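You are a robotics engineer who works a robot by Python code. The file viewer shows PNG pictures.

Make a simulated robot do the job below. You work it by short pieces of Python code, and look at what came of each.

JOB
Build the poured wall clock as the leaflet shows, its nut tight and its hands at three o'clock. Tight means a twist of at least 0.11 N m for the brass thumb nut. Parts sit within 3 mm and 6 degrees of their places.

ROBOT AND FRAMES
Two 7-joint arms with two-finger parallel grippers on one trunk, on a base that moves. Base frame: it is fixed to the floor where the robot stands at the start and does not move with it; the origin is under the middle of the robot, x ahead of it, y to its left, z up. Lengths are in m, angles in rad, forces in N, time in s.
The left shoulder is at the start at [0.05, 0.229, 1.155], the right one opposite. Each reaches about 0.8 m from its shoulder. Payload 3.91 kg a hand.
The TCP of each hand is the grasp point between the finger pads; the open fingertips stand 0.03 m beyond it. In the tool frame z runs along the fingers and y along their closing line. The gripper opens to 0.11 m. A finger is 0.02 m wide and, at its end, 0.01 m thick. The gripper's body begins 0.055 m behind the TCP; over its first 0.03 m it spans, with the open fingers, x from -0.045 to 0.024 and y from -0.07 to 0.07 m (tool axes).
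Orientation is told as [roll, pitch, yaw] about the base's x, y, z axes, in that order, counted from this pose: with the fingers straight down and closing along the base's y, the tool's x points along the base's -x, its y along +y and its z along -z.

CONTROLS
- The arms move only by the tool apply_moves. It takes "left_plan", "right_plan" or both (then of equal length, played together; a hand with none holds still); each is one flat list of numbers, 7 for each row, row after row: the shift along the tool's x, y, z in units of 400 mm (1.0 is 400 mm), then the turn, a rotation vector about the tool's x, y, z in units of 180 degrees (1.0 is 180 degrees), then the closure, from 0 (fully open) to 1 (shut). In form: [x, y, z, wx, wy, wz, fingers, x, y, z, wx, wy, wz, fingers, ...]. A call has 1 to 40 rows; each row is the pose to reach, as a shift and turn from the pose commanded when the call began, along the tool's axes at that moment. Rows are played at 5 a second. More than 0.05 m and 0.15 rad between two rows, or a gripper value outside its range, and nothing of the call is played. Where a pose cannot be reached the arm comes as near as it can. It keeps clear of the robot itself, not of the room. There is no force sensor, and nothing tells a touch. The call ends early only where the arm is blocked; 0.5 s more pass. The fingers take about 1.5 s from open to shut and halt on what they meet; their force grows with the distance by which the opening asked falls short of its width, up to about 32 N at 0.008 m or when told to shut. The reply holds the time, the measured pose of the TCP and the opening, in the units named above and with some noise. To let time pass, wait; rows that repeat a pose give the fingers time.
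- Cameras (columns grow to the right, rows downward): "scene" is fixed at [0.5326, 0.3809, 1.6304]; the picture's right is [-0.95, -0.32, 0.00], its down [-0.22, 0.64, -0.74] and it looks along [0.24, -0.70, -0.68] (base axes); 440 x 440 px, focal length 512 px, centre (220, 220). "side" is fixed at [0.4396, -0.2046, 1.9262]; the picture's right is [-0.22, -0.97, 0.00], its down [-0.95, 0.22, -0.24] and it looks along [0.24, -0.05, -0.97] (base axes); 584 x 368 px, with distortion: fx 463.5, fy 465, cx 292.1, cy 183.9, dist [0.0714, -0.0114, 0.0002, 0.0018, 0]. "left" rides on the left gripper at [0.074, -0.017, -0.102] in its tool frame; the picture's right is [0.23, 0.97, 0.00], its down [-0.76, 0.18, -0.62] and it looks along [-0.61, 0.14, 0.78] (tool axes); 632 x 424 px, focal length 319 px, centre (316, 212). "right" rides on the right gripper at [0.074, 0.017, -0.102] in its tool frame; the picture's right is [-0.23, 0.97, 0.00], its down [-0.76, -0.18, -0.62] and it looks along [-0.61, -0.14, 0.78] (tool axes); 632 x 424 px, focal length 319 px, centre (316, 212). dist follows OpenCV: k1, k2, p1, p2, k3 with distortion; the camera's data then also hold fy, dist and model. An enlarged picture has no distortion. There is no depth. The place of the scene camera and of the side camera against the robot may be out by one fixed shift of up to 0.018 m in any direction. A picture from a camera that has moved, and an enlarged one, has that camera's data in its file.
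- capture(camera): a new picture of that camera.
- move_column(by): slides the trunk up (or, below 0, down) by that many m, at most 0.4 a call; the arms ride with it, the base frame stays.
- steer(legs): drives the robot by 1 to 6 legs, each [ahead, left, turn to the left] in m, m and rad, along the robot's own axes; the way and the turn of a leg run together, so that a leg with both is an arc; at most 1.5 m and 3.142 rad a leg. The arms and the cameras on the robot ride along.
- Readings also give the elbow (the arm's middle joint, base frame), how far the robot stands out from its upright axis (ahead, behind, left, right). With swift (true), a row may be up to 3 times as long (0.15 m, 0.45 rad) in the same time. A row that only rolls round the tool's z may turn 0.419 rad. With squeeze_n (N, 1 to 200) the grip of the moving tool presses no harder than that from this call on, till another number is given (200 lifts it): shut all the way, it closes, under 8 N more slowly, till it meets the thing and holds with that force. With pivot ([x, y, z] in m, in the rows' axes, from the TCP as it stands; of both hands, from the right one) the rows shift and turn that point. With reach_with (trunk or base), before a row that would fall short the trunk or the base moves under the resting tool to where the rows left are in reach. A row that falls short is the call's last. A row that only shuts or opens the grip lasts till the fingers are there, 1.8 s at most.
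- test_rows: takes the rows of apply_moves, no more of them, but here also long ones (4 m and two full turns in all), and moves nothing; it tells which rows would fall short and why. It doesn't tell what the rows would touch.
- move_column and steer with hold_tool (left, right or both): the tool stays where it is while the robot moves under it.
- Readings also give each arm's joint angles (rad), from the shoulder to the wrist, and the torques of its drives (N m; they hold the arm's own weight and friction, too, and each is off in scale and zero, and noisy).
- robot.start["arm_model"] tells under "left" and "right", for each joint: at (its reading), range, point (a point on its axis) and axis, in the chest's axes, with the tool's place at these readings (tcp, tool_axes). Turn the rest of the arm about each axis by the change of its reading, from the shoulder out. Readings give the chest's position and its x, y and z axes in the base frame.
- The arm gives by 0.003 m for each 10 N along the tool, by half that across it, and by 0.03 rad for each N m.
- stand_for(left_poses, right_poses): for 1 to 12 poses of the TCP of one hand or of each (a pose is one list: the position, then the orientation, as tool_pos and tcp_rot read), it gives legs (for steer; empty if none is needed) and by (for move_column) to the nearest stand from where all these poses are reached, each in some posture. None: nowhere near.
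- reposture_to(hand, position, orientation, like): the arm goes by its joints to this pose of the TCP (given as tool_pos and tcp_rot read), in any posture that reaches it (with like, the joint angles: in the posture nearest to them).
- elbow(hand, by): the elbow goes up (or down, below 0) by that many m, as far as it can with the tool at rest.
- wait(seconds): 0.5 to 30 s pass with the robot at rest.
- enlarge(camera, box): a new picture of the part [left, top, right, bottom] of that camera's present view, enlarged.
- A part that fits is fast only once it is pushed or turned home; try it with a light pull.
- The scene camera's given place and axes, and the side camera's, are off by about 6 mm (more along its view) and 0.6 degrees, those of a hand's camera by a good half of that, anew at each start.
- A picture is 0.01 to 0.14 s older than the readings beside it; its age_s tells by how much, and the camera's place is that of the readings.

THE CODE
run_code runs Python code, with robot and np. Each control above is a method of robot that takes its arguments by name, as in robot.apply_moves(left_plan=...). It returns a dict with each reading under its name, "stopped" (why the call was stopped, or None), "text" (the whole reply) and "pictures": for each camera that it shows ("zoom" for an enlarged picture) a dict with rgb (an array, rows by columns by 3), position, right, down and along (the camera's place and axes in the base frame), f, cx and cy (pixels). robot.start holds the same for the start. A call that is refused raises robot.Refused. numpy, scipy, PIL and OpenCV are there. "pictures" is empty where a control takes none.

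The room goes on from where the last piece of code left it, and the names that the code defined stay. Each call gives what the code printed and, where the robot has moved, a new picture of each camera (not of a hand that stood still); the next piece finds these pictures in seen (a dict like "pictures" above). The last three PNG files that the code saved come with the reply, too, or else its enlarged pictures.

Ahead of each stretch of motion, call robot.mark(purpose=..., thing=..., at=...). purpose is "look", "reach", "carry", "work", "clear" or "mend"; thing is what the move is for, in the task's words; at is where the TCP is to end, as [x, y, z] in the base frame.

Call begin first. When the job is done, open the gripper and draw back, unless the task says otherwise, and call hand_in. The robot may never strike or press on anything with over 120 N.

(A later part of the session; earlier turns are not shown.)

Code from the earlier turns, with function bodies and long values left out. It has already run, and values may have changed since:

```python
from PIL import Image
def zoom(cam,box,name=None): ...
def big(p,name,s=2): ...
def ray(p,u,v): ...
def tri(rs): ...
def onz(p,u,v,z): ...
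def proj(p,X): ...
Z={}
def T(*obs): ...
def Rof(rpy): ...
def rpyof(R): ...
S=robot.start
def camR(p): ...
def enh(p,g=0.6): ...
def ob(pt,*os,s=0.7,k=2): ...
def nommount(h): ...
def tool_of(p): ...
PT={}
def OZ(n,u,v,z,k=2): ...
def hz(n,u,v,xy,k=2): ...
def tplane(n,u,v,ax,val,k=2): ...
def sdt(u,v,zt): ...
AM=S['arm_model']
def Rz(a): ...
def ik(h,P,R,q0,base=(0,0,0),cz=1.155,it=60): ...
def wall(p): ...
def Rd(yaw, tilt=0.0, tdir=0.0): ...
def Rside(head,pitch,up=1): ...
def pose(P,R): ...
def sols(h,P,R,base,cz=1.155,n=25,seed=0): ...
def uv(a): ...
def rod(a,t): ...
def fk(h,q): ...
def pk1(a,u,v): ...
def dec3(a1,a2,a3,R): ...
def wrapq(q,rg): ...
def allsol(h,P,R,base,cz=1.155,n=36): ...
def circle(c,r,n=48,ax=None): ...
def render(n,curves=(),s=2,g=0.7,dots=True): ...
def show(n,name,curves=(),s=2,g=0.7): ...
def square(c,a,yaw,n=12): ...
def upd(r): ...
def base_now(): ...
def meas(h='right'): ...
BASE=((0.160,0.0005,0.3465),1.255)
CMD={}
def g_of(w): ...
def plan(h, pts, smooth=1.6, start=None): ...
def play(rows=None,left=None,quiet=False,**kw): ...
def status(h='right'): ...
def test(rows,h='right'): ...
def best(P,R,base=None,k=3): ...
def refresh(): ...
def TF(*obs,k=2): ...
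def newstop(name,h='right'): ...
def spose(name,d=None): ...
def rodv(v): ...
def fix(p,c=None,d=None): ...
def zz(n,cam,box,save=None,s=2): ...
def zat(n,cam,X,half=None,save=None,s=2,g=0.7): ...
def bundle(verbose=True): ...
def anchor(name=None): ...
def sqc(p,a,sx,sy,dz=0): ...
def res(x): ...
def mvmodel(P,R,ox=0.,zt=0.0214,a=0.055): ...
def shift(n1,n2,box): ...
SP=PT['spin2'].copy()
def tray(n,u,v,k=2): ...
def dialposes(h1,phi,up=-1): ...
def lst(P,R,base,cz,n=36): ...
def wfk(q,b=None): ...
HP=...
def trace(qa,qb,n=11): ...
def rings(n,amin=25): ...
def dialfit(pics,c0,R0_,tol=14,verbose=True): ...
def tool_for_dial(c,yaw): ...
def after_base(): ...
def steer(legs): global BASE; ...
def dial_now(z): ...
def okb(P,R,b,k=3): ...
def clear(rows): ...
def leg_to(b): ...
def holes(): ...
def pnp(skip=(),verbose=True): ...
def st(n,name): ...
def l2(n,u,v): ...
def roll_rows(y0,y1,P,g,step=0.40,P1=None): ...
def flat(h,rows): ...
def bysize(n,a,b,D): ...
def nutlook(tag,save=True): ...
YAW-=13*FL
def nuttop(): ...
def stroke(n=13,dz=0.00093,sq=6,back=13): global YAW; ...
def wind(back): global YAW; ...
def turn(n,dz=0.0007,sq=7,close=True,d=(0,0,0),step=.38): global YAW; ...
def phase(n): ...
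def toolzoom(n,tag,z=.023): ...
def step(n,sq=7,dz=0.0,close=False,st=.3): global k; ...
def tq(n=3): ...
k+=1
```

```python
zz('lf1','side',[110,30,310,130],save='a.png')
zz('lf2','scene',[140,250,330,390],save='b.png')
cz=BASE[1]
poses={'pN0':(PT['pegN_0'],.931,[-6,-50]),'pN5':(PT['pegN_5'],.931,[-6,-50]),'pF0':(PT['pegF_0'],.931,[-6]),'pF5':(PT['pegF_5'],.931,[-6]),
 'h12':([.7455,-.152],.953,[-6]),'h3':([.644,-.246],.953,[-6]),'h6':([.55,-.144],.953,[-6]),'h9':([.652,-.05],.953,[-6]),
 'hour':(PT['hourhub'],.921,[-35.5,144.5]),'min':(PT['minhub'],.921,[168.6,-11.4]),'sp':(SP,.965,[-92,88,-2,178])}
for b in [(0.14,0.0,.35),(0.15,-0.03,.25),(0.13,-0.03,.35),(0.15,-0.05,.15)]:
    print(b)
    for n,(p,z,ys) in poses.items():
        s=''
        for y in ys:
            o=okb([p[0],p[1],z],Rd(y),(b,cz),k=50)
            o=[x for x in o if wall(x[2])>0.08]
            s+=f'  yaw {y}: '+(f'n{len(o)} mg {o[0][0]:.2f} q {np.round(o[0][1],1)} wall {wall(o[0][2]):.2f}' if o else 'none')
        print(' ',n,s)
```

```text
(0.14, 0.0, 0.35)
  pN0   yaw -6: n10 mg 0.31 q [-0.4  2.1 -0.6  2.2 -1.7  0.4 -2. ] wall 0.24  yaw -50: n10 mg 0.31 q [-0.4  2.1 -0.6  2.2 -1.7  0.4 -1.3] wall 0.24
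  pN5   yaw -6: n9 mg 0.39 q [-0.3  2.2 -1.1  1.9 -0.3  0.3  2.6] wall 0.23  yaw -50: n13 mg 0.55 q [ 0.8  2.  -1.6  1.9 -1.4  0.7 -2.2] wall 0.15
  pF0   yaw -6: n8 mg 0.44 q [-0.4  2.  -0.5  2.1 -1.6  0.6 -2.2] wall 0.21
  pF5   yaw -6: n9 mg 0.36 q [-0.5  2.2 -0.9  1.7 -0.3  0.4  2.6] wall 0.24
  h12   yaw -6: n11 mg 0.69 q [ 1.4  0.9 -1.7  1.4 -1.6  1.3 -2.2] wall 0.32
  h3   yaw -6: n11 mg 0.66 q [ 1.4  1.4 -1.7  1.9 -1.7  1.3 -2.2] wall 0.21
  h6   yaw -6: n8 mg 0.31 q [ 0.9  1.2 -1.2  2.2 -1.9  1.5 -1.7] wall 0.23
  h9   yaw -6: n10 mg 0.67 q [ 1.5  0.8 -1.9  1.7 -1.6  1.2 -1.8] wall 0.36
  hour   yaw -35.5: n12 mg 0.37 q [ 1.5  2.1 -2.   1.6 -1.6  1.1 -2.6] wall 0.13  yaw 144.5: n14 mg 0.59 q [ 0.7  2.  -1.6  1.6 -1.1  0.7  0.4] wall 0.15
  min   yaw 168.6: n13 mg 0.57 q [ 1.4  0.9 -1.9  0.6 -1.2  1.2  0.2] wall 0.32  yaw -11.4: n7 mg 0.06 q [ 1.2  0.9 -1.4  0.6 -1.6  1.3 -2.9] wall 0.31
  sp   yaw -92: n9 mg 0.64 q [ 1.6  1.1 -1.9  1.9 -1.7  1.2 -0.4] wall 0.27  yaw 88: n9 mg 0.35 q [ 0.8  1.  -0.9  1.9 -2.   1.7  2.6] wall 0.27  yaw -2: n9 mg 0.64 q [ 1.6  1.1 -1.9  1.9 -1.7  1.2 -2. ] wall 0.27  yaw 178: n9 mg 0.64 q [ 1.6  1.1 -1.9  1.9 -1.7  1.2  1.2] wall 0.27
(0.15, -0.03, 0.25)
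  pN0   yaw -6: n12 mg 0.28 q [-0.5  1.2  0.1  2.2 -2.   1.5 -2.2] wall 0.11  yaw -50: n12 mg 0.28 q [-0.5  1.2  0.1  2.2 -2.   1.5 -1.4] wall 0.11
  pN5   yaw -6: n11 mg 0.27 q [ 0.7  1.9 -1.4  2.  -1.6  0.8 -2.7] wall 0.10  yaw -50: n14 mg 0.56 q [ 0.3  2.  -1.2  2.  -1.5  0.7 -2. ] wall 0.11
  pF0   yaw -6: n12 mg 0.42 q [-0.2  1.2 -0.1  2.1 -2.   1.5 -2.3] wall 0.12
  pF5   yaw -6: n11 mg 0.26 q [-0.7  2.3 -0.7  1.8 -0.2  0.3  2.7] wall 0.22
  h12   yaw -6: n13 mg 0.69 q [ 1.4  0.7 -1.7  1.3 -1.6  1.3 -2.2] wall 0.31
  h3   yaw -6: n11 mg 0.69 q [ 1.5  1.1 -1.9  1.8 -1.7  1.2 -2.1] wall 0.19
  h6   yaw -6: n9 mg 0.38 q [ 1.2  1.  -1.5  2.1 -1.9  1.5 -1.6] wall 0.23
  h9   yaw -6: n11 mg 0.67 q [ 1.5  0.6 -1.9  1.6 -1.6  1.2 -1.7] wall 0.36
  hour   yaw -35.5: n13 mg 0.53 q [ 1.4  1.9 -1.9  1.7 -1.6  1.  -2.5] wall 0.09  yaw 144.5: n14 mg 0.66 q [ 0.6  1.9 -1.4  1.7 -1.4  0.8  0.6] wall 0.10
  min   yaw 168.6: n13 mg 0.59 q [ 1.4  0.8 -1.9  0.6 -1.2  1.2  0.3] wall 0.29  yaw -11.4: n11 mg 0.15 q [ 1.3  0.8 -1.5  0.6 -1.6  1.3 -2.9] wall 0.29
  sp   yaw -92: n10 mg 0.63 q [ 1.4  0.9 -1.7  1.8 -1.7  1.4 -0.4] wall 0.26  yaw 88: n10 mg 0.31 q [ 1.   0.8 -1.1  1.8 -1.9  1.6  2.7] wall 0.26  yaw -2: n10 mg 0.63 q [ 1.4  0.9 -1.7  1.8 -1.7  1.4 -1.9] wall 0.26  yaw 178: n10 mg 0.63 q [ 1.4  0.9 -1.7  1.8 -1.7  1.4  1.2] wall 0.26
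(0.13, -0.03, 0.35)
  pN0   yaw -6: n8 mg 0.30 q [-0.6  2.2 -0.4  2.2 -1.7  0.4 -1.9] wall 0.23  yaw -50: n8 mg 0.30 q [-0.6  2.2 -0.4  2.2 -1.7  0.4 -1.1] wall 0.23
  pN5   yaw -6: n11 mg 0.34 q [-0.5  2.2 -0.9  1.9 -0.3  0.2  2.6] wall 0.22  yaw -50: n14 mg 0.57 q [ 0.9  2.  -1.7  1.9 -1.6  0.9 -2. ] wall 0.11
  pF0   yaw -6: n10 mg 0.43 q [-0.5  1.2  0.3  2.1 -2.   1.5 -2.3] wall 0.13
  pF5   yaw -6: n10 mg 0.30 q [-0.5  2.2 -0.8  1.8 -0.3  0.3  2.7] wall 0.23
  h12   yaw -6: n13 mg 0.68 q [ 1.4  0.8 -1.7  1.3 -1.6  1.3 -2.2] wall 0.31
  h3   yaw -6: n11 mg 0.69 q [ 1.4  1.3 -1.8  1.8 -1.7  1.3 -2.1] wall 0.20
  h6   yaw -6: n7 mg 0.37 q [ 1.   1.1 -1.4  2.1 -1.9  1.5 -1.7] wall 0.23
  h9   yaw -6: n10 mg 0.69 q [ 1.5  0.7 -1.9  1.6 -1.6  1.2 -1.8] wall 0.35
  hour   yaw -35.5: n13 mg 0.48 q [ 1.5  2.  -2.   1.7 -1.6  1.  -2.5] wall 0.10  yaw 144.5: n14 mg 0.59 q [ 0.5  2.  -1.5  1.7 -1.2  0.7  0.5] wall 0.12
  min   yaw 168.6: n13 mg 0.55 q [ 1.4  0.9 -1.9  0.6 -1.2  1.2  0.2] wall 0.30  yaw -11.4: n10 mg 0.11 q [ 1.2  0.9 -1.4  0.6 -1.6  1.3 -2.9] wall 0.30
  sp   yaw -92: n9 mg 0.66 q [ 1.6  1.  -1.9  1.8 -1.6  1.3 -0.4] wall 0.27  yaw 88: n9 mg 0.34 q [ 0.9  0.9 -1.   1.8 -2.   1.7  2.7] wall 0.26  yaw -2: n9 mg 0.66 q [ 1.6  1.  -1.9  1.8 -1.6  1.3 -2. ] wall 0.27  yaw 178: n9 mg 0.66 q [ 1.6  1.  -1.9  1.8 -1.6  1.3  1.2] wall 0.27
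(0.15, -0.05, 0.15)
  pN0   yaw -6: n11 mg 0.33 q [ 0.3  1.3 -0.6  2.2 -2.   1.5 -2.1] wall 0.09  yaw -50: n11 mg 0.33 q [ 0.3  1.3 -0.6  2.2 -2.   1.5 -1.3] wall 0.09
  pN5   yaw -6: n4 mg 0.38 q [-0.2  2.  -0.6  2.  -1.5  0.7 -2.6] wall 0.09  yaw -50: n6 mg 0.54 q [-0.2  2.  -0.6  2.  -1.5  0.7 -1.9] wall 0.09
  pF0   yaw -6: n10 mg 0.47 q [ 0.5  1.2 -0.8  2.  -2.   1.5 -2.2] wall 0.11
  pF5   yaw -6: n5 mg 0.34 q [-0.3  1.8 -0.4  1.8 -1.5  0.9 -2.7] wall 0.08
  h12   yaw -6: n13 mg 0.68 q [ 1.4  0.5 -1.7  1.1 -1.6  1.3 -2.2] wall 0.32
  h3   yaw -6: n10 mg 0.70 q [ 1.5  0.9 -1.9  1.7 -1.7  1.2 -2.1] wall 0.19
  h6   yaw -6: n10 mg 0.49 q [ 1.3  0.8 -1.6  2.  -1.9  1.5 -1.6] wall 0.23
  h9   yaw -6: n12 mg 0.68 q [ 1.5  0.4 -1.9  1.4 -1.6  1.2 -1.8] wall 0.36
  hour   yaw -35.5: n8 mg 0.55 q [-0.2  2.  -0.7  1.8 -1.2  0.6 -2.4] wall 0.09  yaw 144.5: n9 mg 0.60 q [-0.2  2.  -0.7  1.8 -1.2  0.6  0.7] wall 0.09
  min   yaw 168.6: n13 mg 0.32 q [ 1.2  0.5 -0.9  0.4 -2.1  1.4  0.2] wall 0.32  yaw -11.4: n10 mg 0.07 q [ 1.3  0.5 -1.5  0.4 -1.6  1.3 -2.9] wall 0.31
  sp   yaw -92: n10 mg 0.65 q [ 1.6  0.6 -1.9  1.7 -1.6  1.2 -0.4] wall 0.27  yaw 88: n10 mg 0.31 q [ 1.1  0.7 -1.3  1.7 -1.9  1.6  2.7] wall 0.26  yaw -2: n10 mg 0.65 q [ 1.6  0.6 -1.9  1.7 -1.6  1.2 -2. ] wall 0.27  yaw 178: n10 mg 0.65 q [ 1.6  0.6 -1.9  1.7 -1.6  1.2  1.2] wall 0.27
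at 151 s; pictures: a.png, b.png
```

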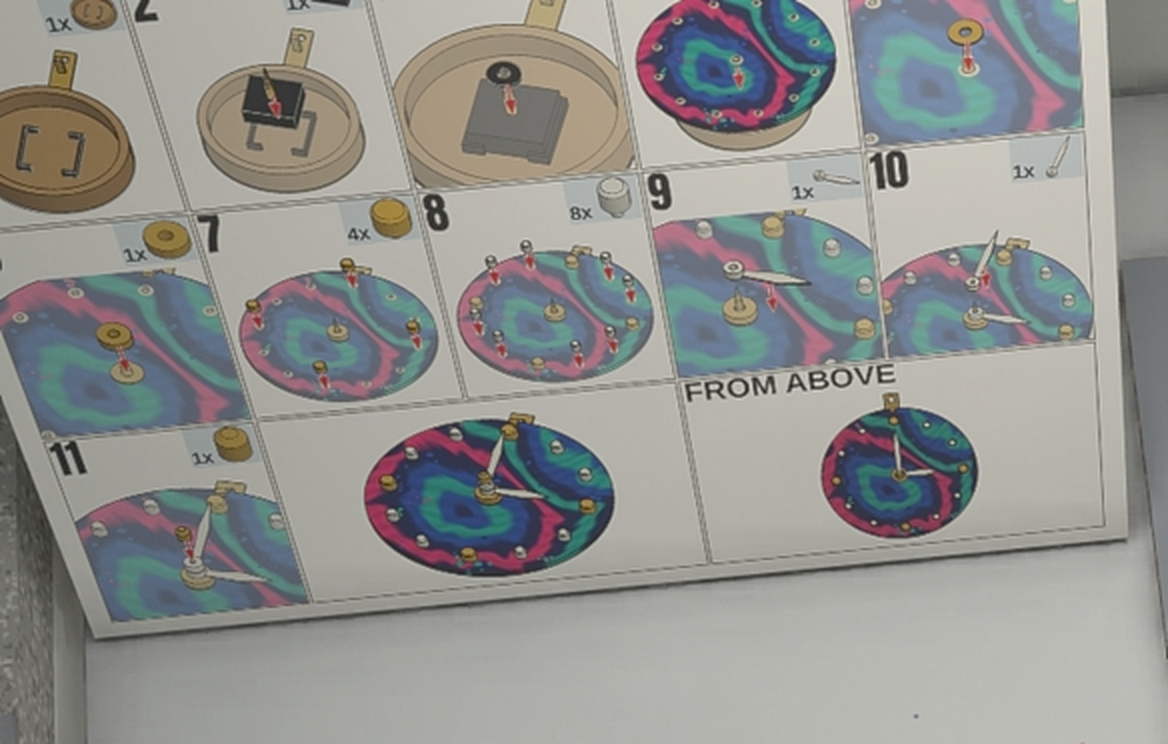

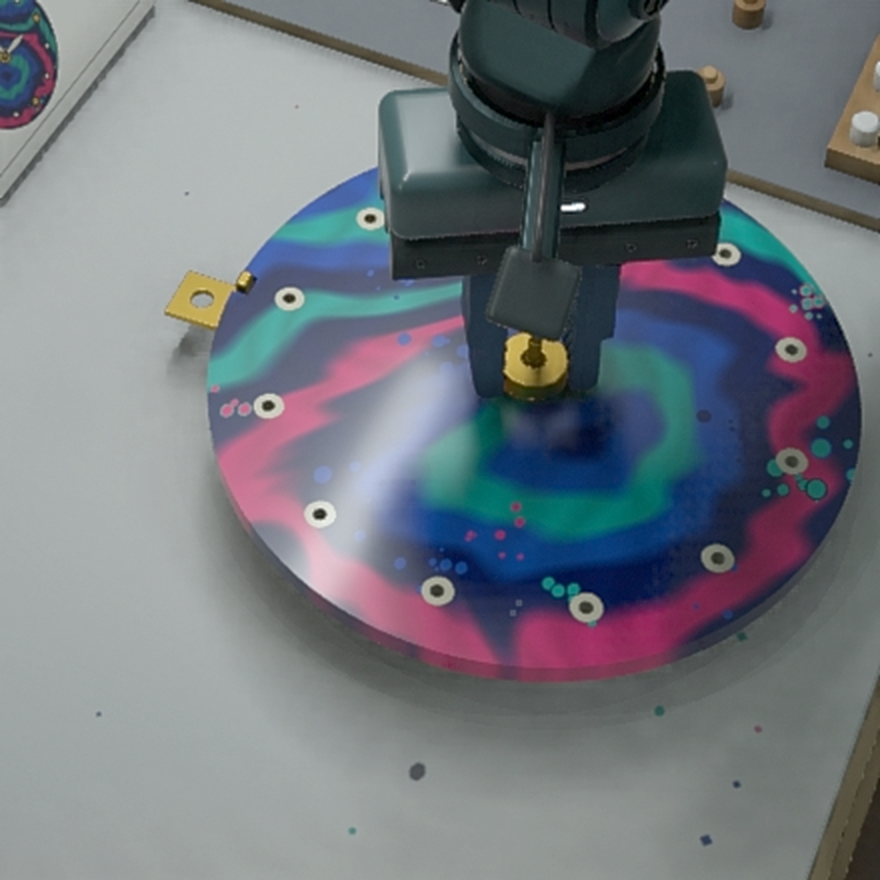

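```python
print(list(PT.keys()));print([(n,Z[n]['cam']) for n in Z])
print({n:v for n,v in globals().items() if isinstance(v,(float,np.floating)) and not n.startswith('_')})
a=Image.fromarray(S['pictures']['side']['rgb']).crop((170,120,330,280)).resize((960,960),Image.LANCZOS);a.save('a.png')
```

```text
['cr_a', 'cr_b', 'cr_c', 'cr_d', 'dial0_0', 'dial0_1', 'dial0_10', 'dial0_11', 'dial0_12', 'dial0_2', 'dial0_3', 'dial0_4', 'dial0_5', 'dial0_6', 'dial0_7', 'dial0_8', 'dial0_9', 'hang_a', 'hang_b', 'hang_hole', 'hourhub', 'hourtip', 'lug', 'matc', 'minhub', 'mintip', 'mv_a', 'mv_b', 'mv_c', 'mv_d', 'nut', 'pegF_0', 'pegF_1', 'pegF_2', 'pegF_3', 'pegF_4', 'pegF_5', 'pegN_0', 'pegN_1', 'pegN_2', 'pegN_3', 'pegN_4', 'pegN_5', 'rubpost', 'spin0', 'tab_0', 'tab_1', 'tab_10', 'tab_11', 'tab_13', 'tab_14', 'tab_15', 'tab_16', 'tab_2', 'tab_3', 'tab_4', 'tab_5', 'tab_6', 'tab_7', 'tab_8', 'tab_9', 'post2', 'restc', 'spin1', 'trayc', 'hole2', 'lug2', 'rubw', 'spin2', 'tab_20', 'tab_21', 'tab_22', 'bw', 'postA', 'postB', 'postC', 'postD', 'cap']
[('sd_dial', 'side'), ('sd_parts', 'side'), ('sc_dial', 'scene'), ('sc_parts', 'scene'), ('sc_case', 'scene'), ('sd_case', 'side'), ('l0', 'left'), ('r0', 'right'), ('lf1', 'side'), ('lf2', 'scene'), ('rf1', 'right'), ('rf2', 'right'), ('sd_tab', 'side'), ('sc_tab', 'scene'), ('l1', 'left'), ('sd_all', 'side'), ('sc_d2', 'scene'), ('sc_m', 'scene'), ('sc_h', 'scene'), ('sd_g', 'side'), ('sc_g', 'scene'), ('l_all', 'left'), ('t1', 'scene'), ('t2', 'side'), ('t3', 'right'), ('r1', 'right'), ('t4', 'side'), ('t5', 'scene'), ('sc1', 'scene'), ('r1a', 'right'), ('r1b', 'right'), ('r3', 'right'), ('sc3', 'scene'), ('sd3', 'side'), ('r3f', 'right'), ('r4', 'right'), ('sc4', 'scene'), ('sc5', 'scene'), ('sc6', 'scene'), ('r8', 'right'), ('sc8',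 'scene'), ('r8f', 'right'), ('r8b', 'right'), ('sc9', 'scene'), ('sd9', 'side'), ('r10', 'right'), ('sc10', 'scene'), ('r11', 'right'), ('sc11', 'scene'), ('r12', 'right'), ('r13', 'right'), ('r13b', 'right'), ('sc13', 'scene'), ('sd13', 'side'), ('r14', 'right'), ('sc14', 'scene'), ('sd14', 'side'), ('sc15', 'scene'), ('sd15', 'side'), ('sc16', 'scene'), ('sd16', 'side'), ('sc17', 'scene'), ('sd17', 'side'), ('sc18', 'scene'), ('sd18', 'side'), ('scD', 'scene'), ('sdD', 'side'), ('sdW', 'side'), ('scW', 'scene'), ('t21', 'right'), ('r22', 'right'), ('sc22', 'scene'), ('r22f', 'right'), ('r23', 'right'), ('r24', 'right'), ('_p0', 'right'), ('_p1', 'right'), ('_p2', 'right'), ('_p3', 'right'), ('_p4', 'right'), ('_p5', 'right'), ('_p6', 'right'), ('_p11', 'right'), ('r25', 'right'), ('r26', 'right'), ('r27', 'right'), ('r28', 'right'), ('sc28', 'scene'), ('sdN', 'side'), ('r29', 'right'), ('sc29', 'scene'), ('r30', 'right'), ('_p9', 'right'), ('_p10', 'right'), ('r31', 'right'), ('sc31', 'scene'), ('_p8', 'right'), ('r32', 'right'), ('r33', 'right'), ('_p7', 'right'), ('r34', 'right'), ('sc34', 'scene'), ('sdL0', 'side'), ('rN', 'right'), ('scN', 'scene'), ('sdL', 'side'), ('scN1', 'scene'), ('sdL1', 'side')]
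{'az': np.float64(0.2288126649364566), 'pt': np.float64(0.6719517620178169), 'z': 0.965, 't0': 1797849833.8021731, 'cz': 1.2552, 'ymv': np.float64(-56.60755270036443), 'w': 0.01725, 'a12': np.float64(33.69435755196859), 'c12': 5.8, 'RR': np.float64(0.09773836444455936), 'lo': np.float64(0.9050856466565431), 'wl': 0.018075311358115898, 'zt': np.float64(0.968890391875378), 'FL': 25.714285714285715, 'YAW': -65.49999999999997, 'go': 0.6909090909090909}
at 151 s; pictures: a.png
```

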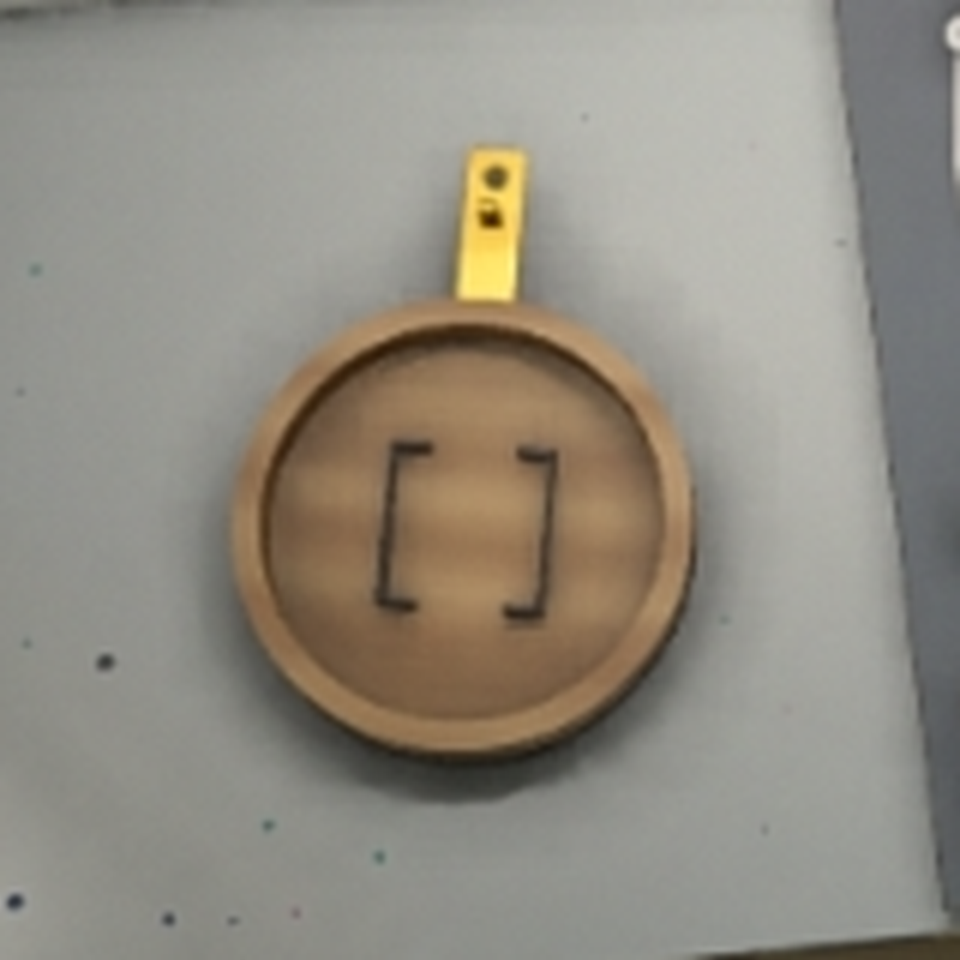

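```python
print(np.array(AM['right']['range']))
for b in [(0.10,0.02,.35),(0.12,0.0,.45),(0.13,0.02,.25)]:
    print(b)
    for n in ['pN0','pN5','pF5','hour','h12','h6']:
        p,z,ys=poses[n]
        o=okb([p[0],p[1],z],Rd(ys[0]),(b,cz),k=50);o.sort(key=lambda x:x[2][2])
        print(' ',n,' | '.join(f'z{x[2][2]:.2f} w{wall(x[2]):.2f} q4 {x[1][3]:.1f} q6 {x[1][5]:.1f}' for x in o[::3]))
```

```text
[[-1.1519  2.9671]
 [-0.4014  2.5656]
 [-2.5656  2.5656]
 [ 0.0349  2.5133]
 [-2.8623  2.8623]
 [-2.0071  2.0071]
 [-3.002   3.002 ]]
(0.1, 0.02, 0.35)
  pN0 z1.18 w0.16 q4 2.0 q6 1.4 | z1.30 w0.18 q4 2.0 q6 0.9 | z1.38 w0.25 q4 2.0 q6 0.5 | z1.42 w0.36 q4 2.0 q6 0.1
  pN5 z1.02 w0.26 q4 1.7 q6 2.0 | z1.27 w0.15 q4 1.7 q6 1.1 | z1.39 w0.25 q4 1.7 q6 0.4
  pF5 z1.04 w0.23 q4 1.5 q6 1.9
  hour z1.07 w0.21 q4 1.4 q6 1.8 | z1.15 w0.16 q4 1.4 q6 1.5 | z1.24 w0.15 q4 1.4 q6 1.1 | z1.32 w0.17 q4 1.4 q6 0.8
  h12 z1.06 w0.43 q4 1.2 q6 1.9 | z1.11 w0.38 q4 1.2 q6 1.7 | z1.18 w0.35 q4 1.2 q6 1.5 | z1.26 w0.37 q4 1.2 q6 1.2
  h6 z1.06 w0.28 q4 2.1 q6 1.9 | z1.17 w0.25 q4 2.1 q6 1.5 | z1.29 w0.27 q4 2.1 q6 1.1
(0.12, 0.0, 0.45)
  pN0 z1.04 w0.23 q4 2.2 q6 1.9 | z1.15 w0.16 q4 2.2 q6 1.5 | z1.27 w0.15 q4 2.2 q6 1.1 | z1.37 w0.21 q4 2.2 q6 0.6 | z1.42 w0.32 q4 2.2 q6 0.1
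  pN5 z1.20 w0.15 q4 1.8 q6 1.3 | z1.30 w0.15 q4 1.8 q6 0.9 | z1.40 w0.24 q4 1.8 q6 0.3
  pF5 z1.04 w0.23 q4 1.7 q6 1.9 | z1.26 w0.14 q4 1.7 q6 1.1 | z1.39 w0.24 q4 1.7 q6 0.4
  hour z1.06 w0.21 q4 1.6 q6 1.8 | z1.15 w0.16 q4 1.6 q6 1.5 | z1.25 w0.14 q4 1.6 q6 1.1 | z1.33 w0.16 q4 1.6 q6 0.7
  h12 z1.04 w0.41 q4 1.4 q6 2.0 | z1.10 w0.35 q4 1.4 q6 1.8 | z1.18 w0.32 q4 1.4 q6 1.4 | z1.27 w0.34 q4 1.4 q6 1.1
  h6 z1.05 w0.27 q4 2.2 q6 1.9 | z1.17 w0.24 q4 2.2 q6 1.5 | z1.37 w0.33 q4 2.2 q6 0.7
(0.13, 0.02, 0.25)
  pN0 z1.23 w0.15 q4 2.1 q6 1.2 | z1.34 w0.19 q4 2.1 q6 0.8 | z1.41 w0.28 q4 2.1 q6 0.3
  pN5 z1.01 w0.25 q4 1.7 q6 2.0 | z1.20 w0.14 q4 1.7 q6 1.3 | z1.30 w0.14 q4 1.7 q6 0.9 | z1.39 w0.24 q4 1.7 q6 0.4
  pF5 z1.20 w0.14 q4 1.6 q6 1.3 | z1.29 w0.15 q4 1.6 q6 0.9
  hour z1.04 w0.22 q4 1.5 q6 1.9 | z1.12 w0.16 q4 1.5 q6 1.6 | z1.22 w0.14 q4 1.5 q6 1.2 | z1.30 w0.14 q4 1.5 q6 0.9
  h12 z1.05 w0.45 q4 1.2 q6 2.0 | z1.09 w0.38 q4 1.2 q6 1.8 | z1.16 w0.34 q4 1.2 q6 1.5 | z1.24 w0.35 q4 1.2 q6 1.2 | z1.31 w0.39 q4 1.2 q6 1.0
  h6 z1.06 w0.27 q4 2.1 q6 1.9 | z1.18 w0.24 q4 2.1 q6 1.5 | z1.30 w0.27 q4 2.1 q6 1.0
at 151 s; pictures: none, as the robot has not moved
```

```python
P0=CMD['right'][0].copy()
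robot.mark(purpose='clear',thing='brass thumb nut',at=[float(P0[0]),float(P0[1]),1.015])
rows=[(P0+[0,0,.001],Rd(YAW),g_of(.036))]
rows+=plan('right',[([P0[0],P0[1],1.015],Rd(-46),None,.025)],start=rows[-1])
play(rows,squeeze_n=12)
robot.mark(purpose='reach',thing='gold peg',at=[float(PT['pegF_2'][0]),float(PT['pegF_2'][1]),0.931])
steer([leg_to((0.11,0.01,0.40))])
c12=-2.
Dc,DR=dial_now(.921);show('sdD','a.png');show('scD','b.png')
```

```text
t 152.9 P [ 0.6466 -0.1475  1.0143] err mm [-1.2  1.3 -0.7] rot err [-0.001 -0.003 -0.004] w 0.0361 
  q [0.677, 1.07, -0.691, 2.115, 1.26, -1.81, 2.213] elbow [ 0.5821 -0.4318  1.143 ] wall 0.244 cz 1.2556 
  tq [7.33, 5.53, 4.08, 1.9, 0.1, 0.05, 0.02]
((0.10880000000000001, 0.0097, np.float64(0.40216055719216953)), 1.2549) [0.434, 0.295, 0.602, 0.568]
t 154.9 P [ 0.57   -0.1127  1.0134] err mm [-1.   0.1 -0.1] rot err [-0.001 -0.001 -0.004] w 0.0361 
  q [0.677, 1.072, -0.691, 2.117, 1.26, -1.808, 2.213] elbow [ 0.4506 -0.3823  1.1396] wall 0.278 cz 1.2549 
  tq [7.87, 5.67, 4.26, 1.96, 0.19, 0.03, 0.04]
dial [ 0.6467 -0.1477  0.9208] normal [-0.0004  0.0011  1.    ] yaw -3.27 n {'sdD': 4, 'scD': 5} rms 0.28
off mm [-1.31  0.96]
at 155 s; pictures: scene, right, left, side, a.png, b.png
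```

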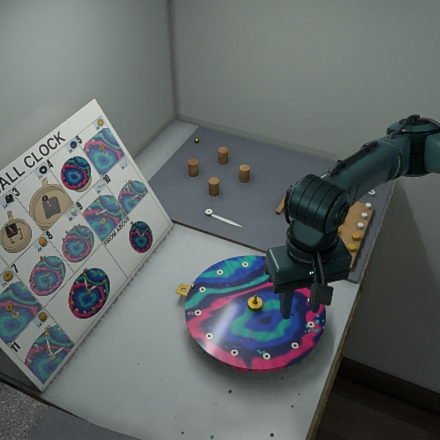

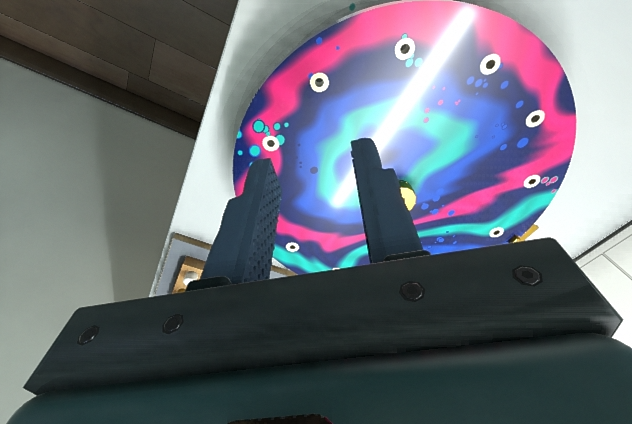

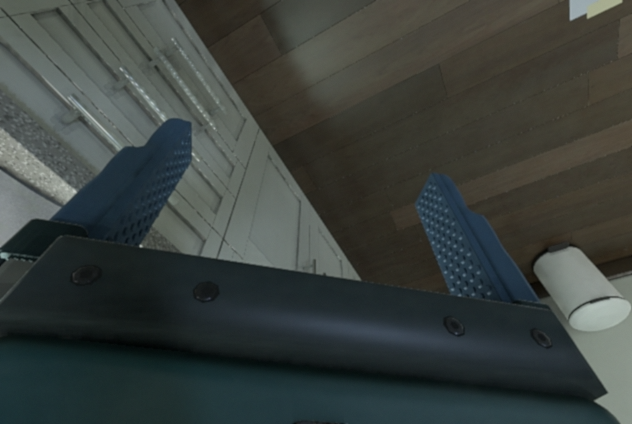

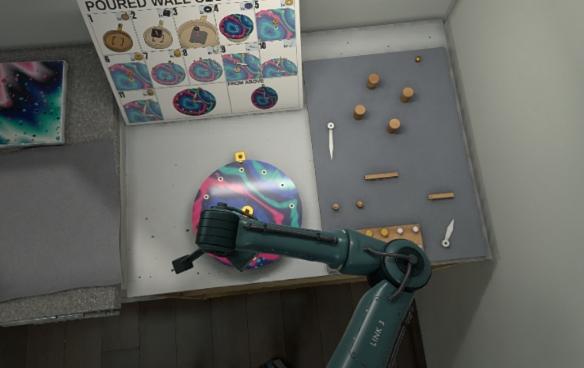

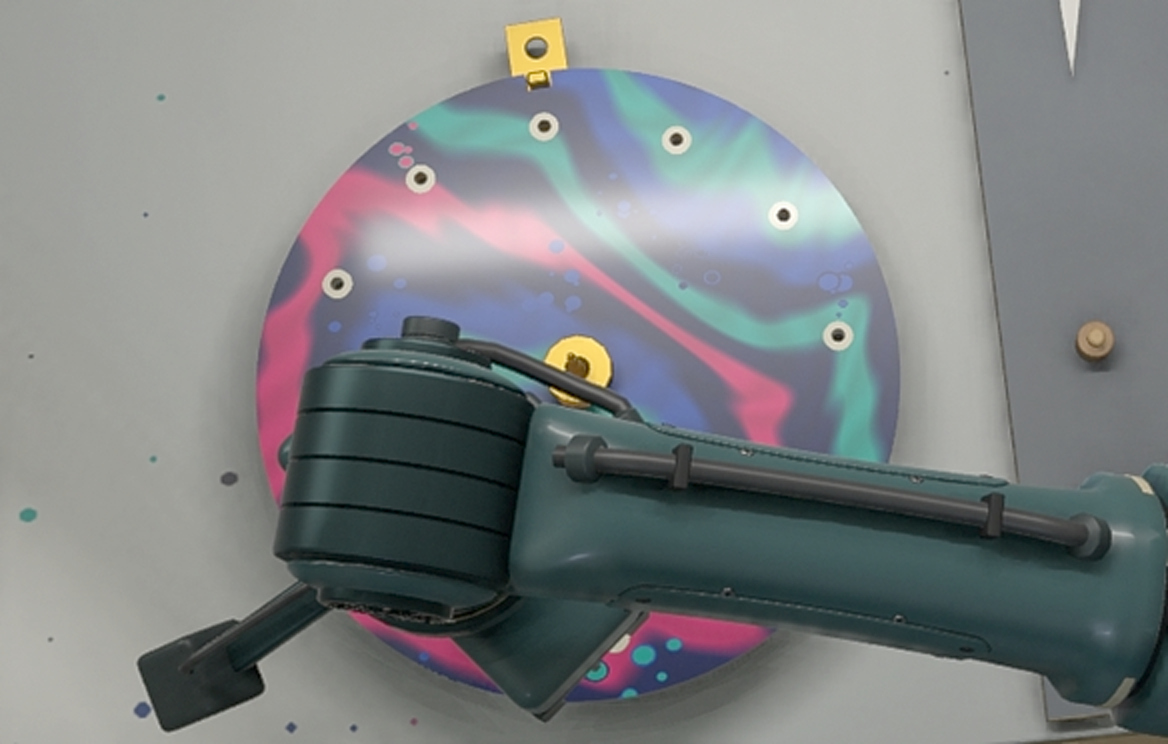

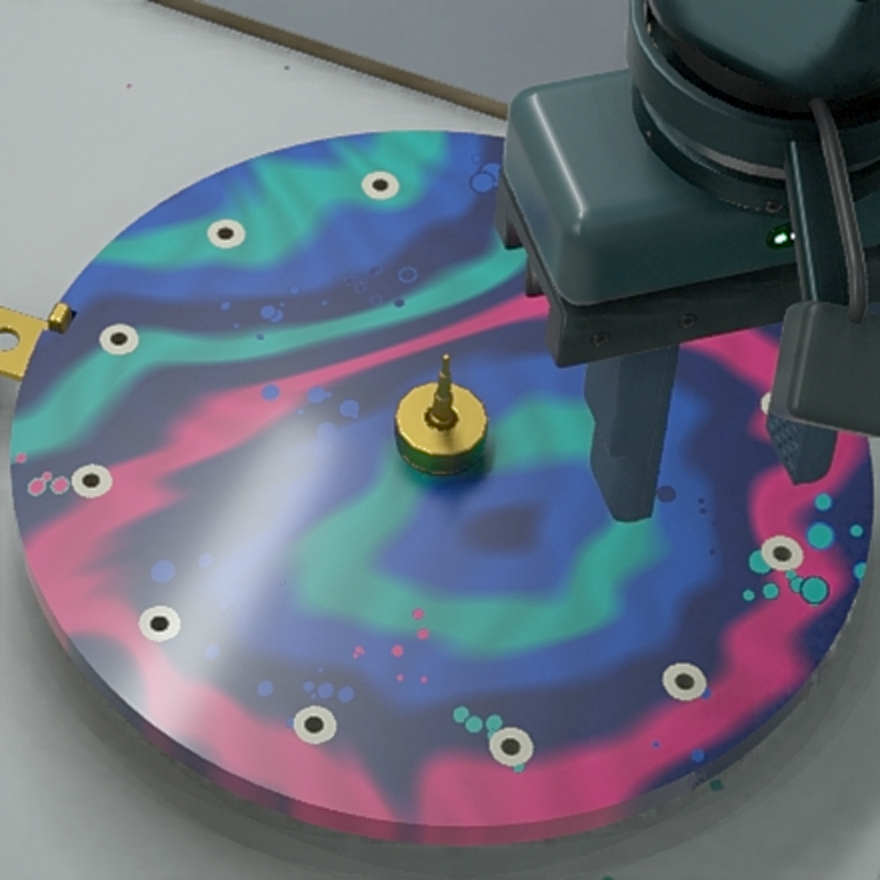

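```python
DIAL=[Dc,DR];SP=np.array([Dc[0],Dc[1],SP[2]]) if len(SP)==3 else Dc[:2].copy()
YP=-55.;RP=Rd(YP)
p=PT['pegF_2']
rows=plan('right',[([p[0]+.005,p[1]+.05,1.0],RP,.028,.04),([p[0],p[1],.953],RP,None,.025)],smooth=2.)
clear(rows);test(rows)
robot.mark(purpose='reach',thing='gold peg',at=[float(p[0]),float(p[1]),0.931])
play(rows)
newstop('g0')
A=np.array([tool_of(dict(zoom('right',[0,0,632,424]),cam='right'))[0] for i in range(5)]);print(np.round((A-CMD['right'][0])*1e3,2))
zat('rp','right',p,half=70)
show('rp','a.png',[circle(p,.008),circle(PT['pegF_1'],.0065),circle(PT['pegN_2'],.008),circle(PT['pegN_1'],.008),circle(PT['pegF_3'],.008)])
```

```text
lowest 0.923 wall 0.221 wrist z 1.143 wrist wall 0.275
every row is in reach
t 157.6 P [ 0.5447 -0.3971  0.9547] err mm [-2.6 -0.4  1.7] rot err [-0.002 -0.002 -0.002] w 0.0291 
  q [0.367, 1.955, -1.108, 1.915, 1.733, -0.799, 1.367] elbow [ 0.3363 -0.4624  1.351 ] wall 0.184 cz 1.2554 
  tq [1.49, 11.3, 3.46, -0.47, 0.06, -0.11, 0.1]
[[-0.63 -0.23  0.81]
 [-0.63 -0.23  0.81]
 [-0.63 -0.23  0.81]
 [-0.63 -0.23  0.81]
 [-0.63 -0.23  0.81]]
at 158 s; pictures: scene, right, side, a.png
```

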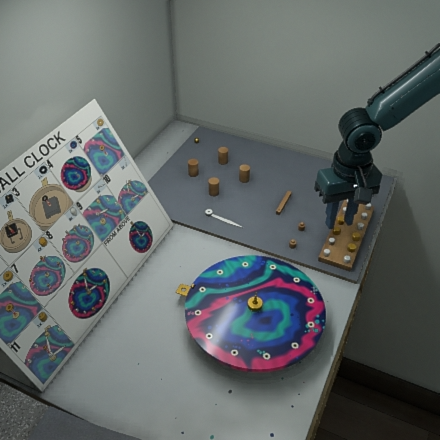

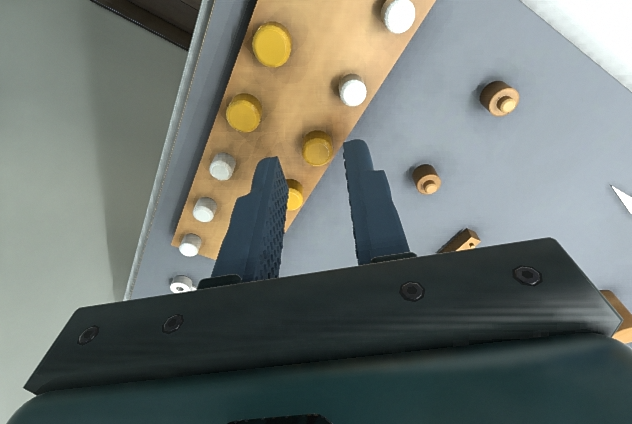

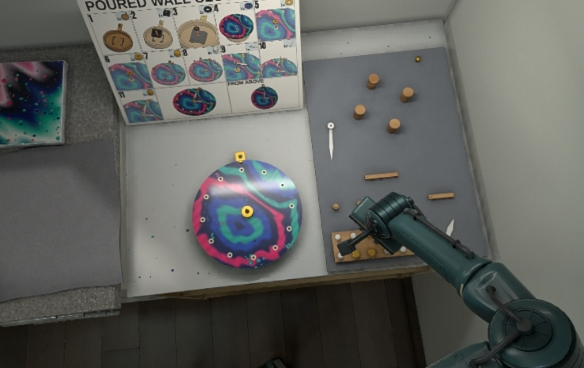

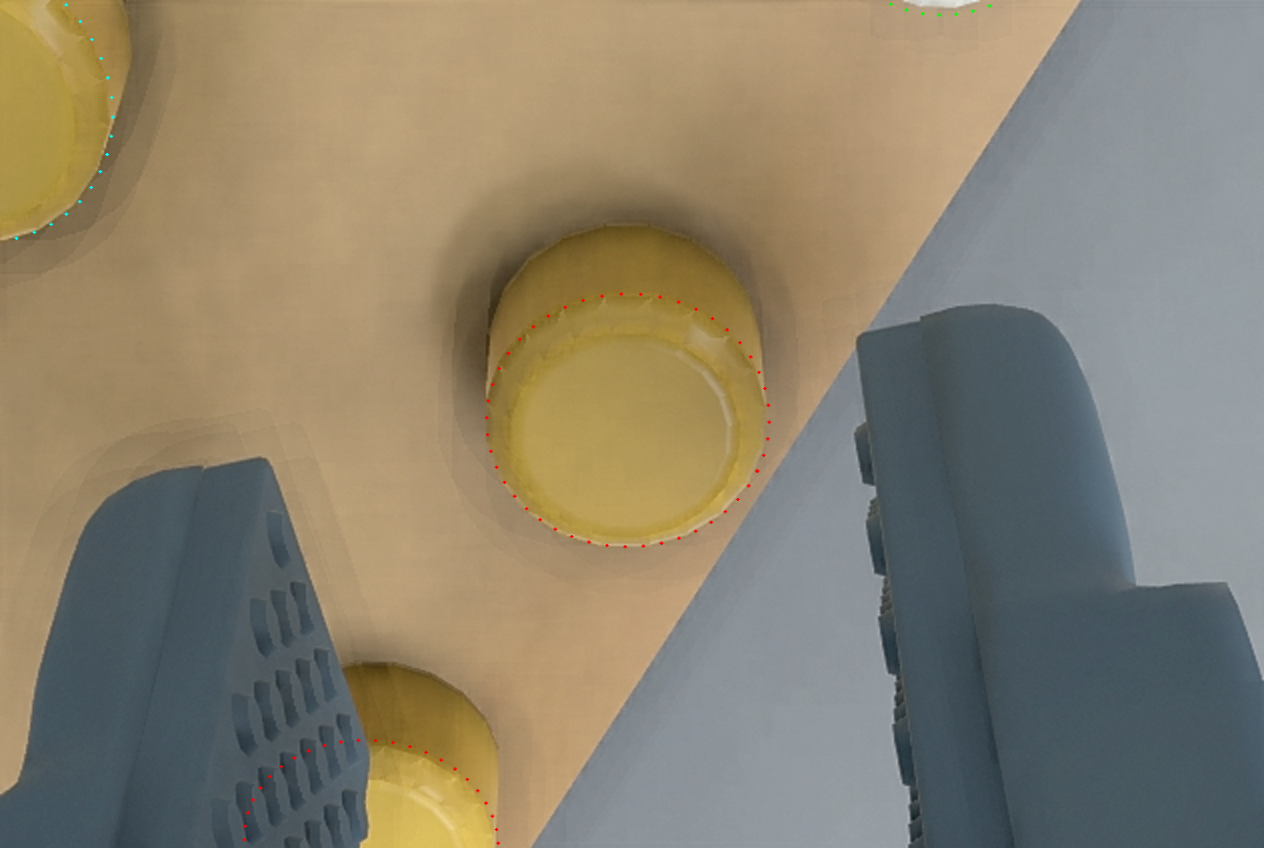

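```python
def off(n,u,v,z): 
    X=OZ(n,u,v,z);return X
print(off('rp',626,424,.9093)-p)
H=holes()
rows=plan('right',[([p[0],p[1],.9305],RP,None,.014)],smooth=1.)
rows+=[(rows[-1][0],RP,1.0)]
play(rows,squeeze_n=30)
newstop('g0b');P,R=spose('g0b');zat('rq','right',P+R@[0,0,.024],half=53,save='a.png')
zat('sq','scene',p,half=37,save='b.png')
```

```text
[-0.0001 -0.     -0.    ]
t 159.8 P [ 0.5457 -0.3961  0.9324] err mm [-1.6  0.6  1.9] rot err [-0.    -0.001 -0.002] w 0.0143 
  q [0.346, 1.904, -1.126, 1.887, 1.696, -0.764, 1.384] elbow [ 0.3464 -0.4642  1.3377] wall 0.184 cz 1.2554 
  tq [2.06, 13.36, 2.27, -1.11, 0.02, -0.44, 0.02]
at 160 s; pictures: scene, right, side, a.png, b.png
```

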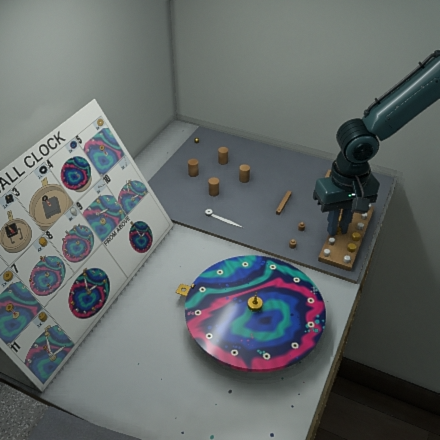

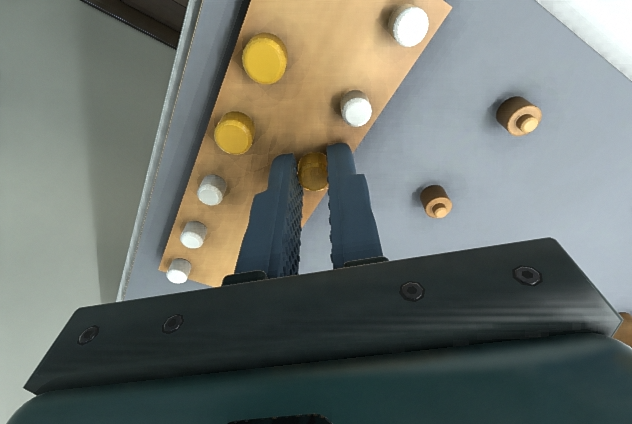

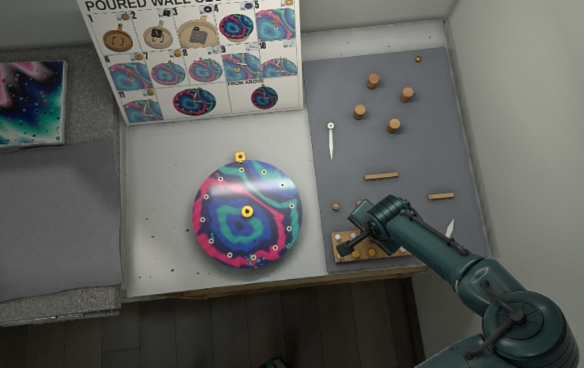

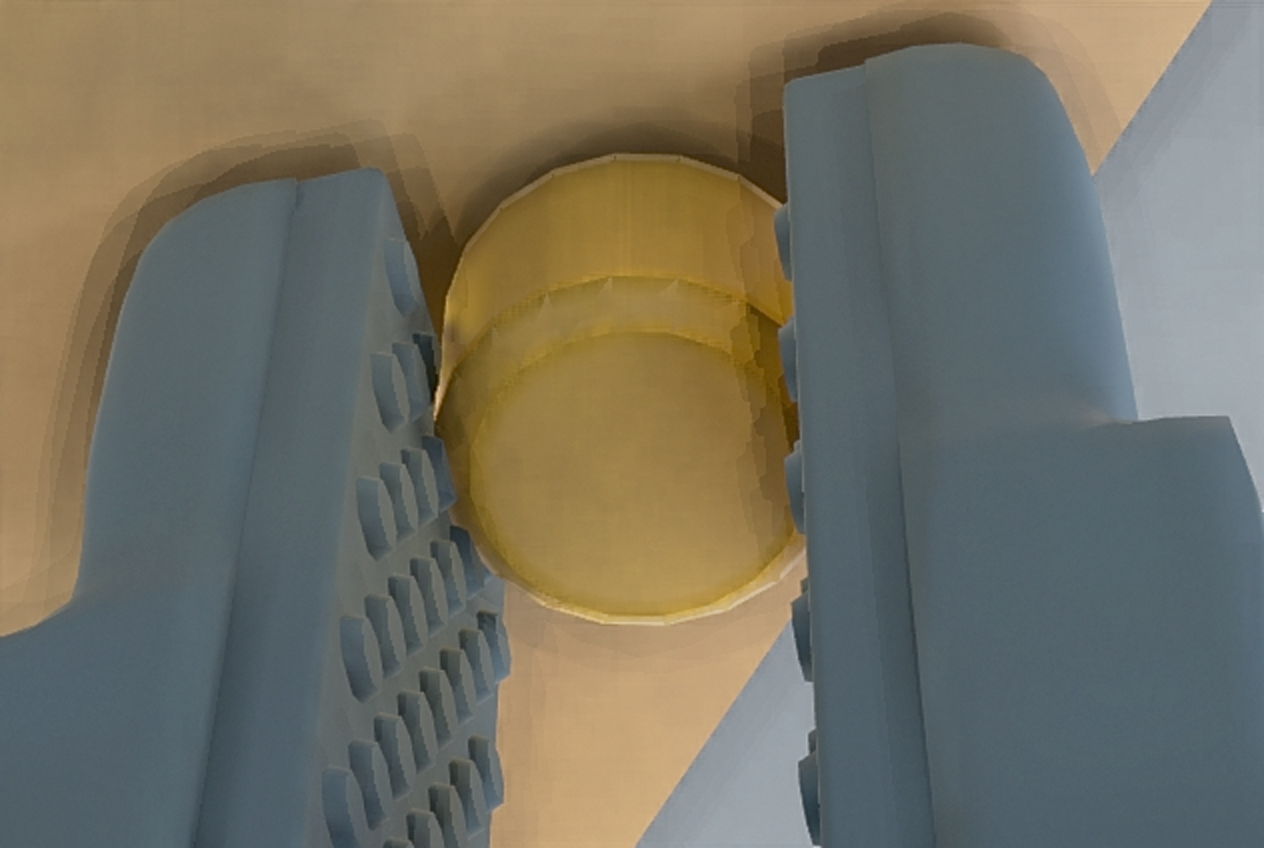

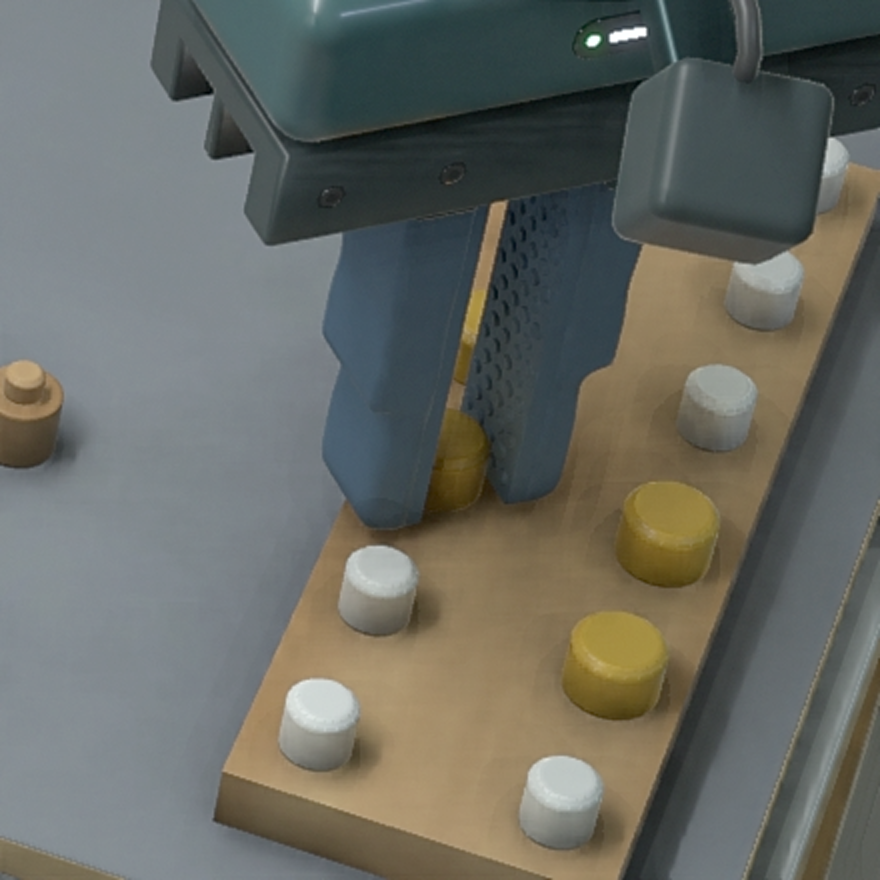

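```python
h=H[0]
robot.mark(purpose='carry',thing='gold peg',at=[float(h[0]),float(h[1]),0.953])
rows=plan('right',[([p[0],p[1],.955],RP,None,.012),([p[0]+.02,p[1]+.025,.995],RP,None,.03),([h[0]-.01,h[1]-.012,.998],RP,None,.042),([h[0],h[1],.975],RP,None,.014)],smooth=1.8)
clear(rows);test(rows)
play(rows)
newstop('g0c');P,R=spose('g0c');zat('rq','right',P+R@[0,0,.032],half=53,save='a.png')
zat('sq','scene',P+[0,0,-.035],half=37,save='b.png')
P,R=pnp();print(P,(P-CMD['right'][0])*1e3)
```

```text
lowest 0.904 wall 0.221 wrist z 1.124 wrist wall 0.275
every row is in reach
t 163.0 P [ 0.7418 -0.1545  0.9763] err mm [-2.5 -1.2  1.3] rot err [-0.002 -0.002 -0.002] w 0.0143 
  q [0.878, 0.855, -0.719, 1.332, 1.07, -1.726, 1.611] elbow [ 0.4945 -0.3189  1.1277] wall 0.346 cz 1.2545 
  tq [11.44, 6.27, 4.25, 3.2, 0.16, 0.07, 0.09]
pnp [0, 2, 3, 4] [-0.1 -1.  -0.7  0.3  1.1  0.2 -0.2  0.3] d [-1.2 -0.1  0.3 -0.3  0.5  2.7]
[ 0.7423 -0.1553  0.9761] [-2.0094 -1.9973  1.1342]
at 163 s; pictures: scene, right, side, a.png, b.png
```

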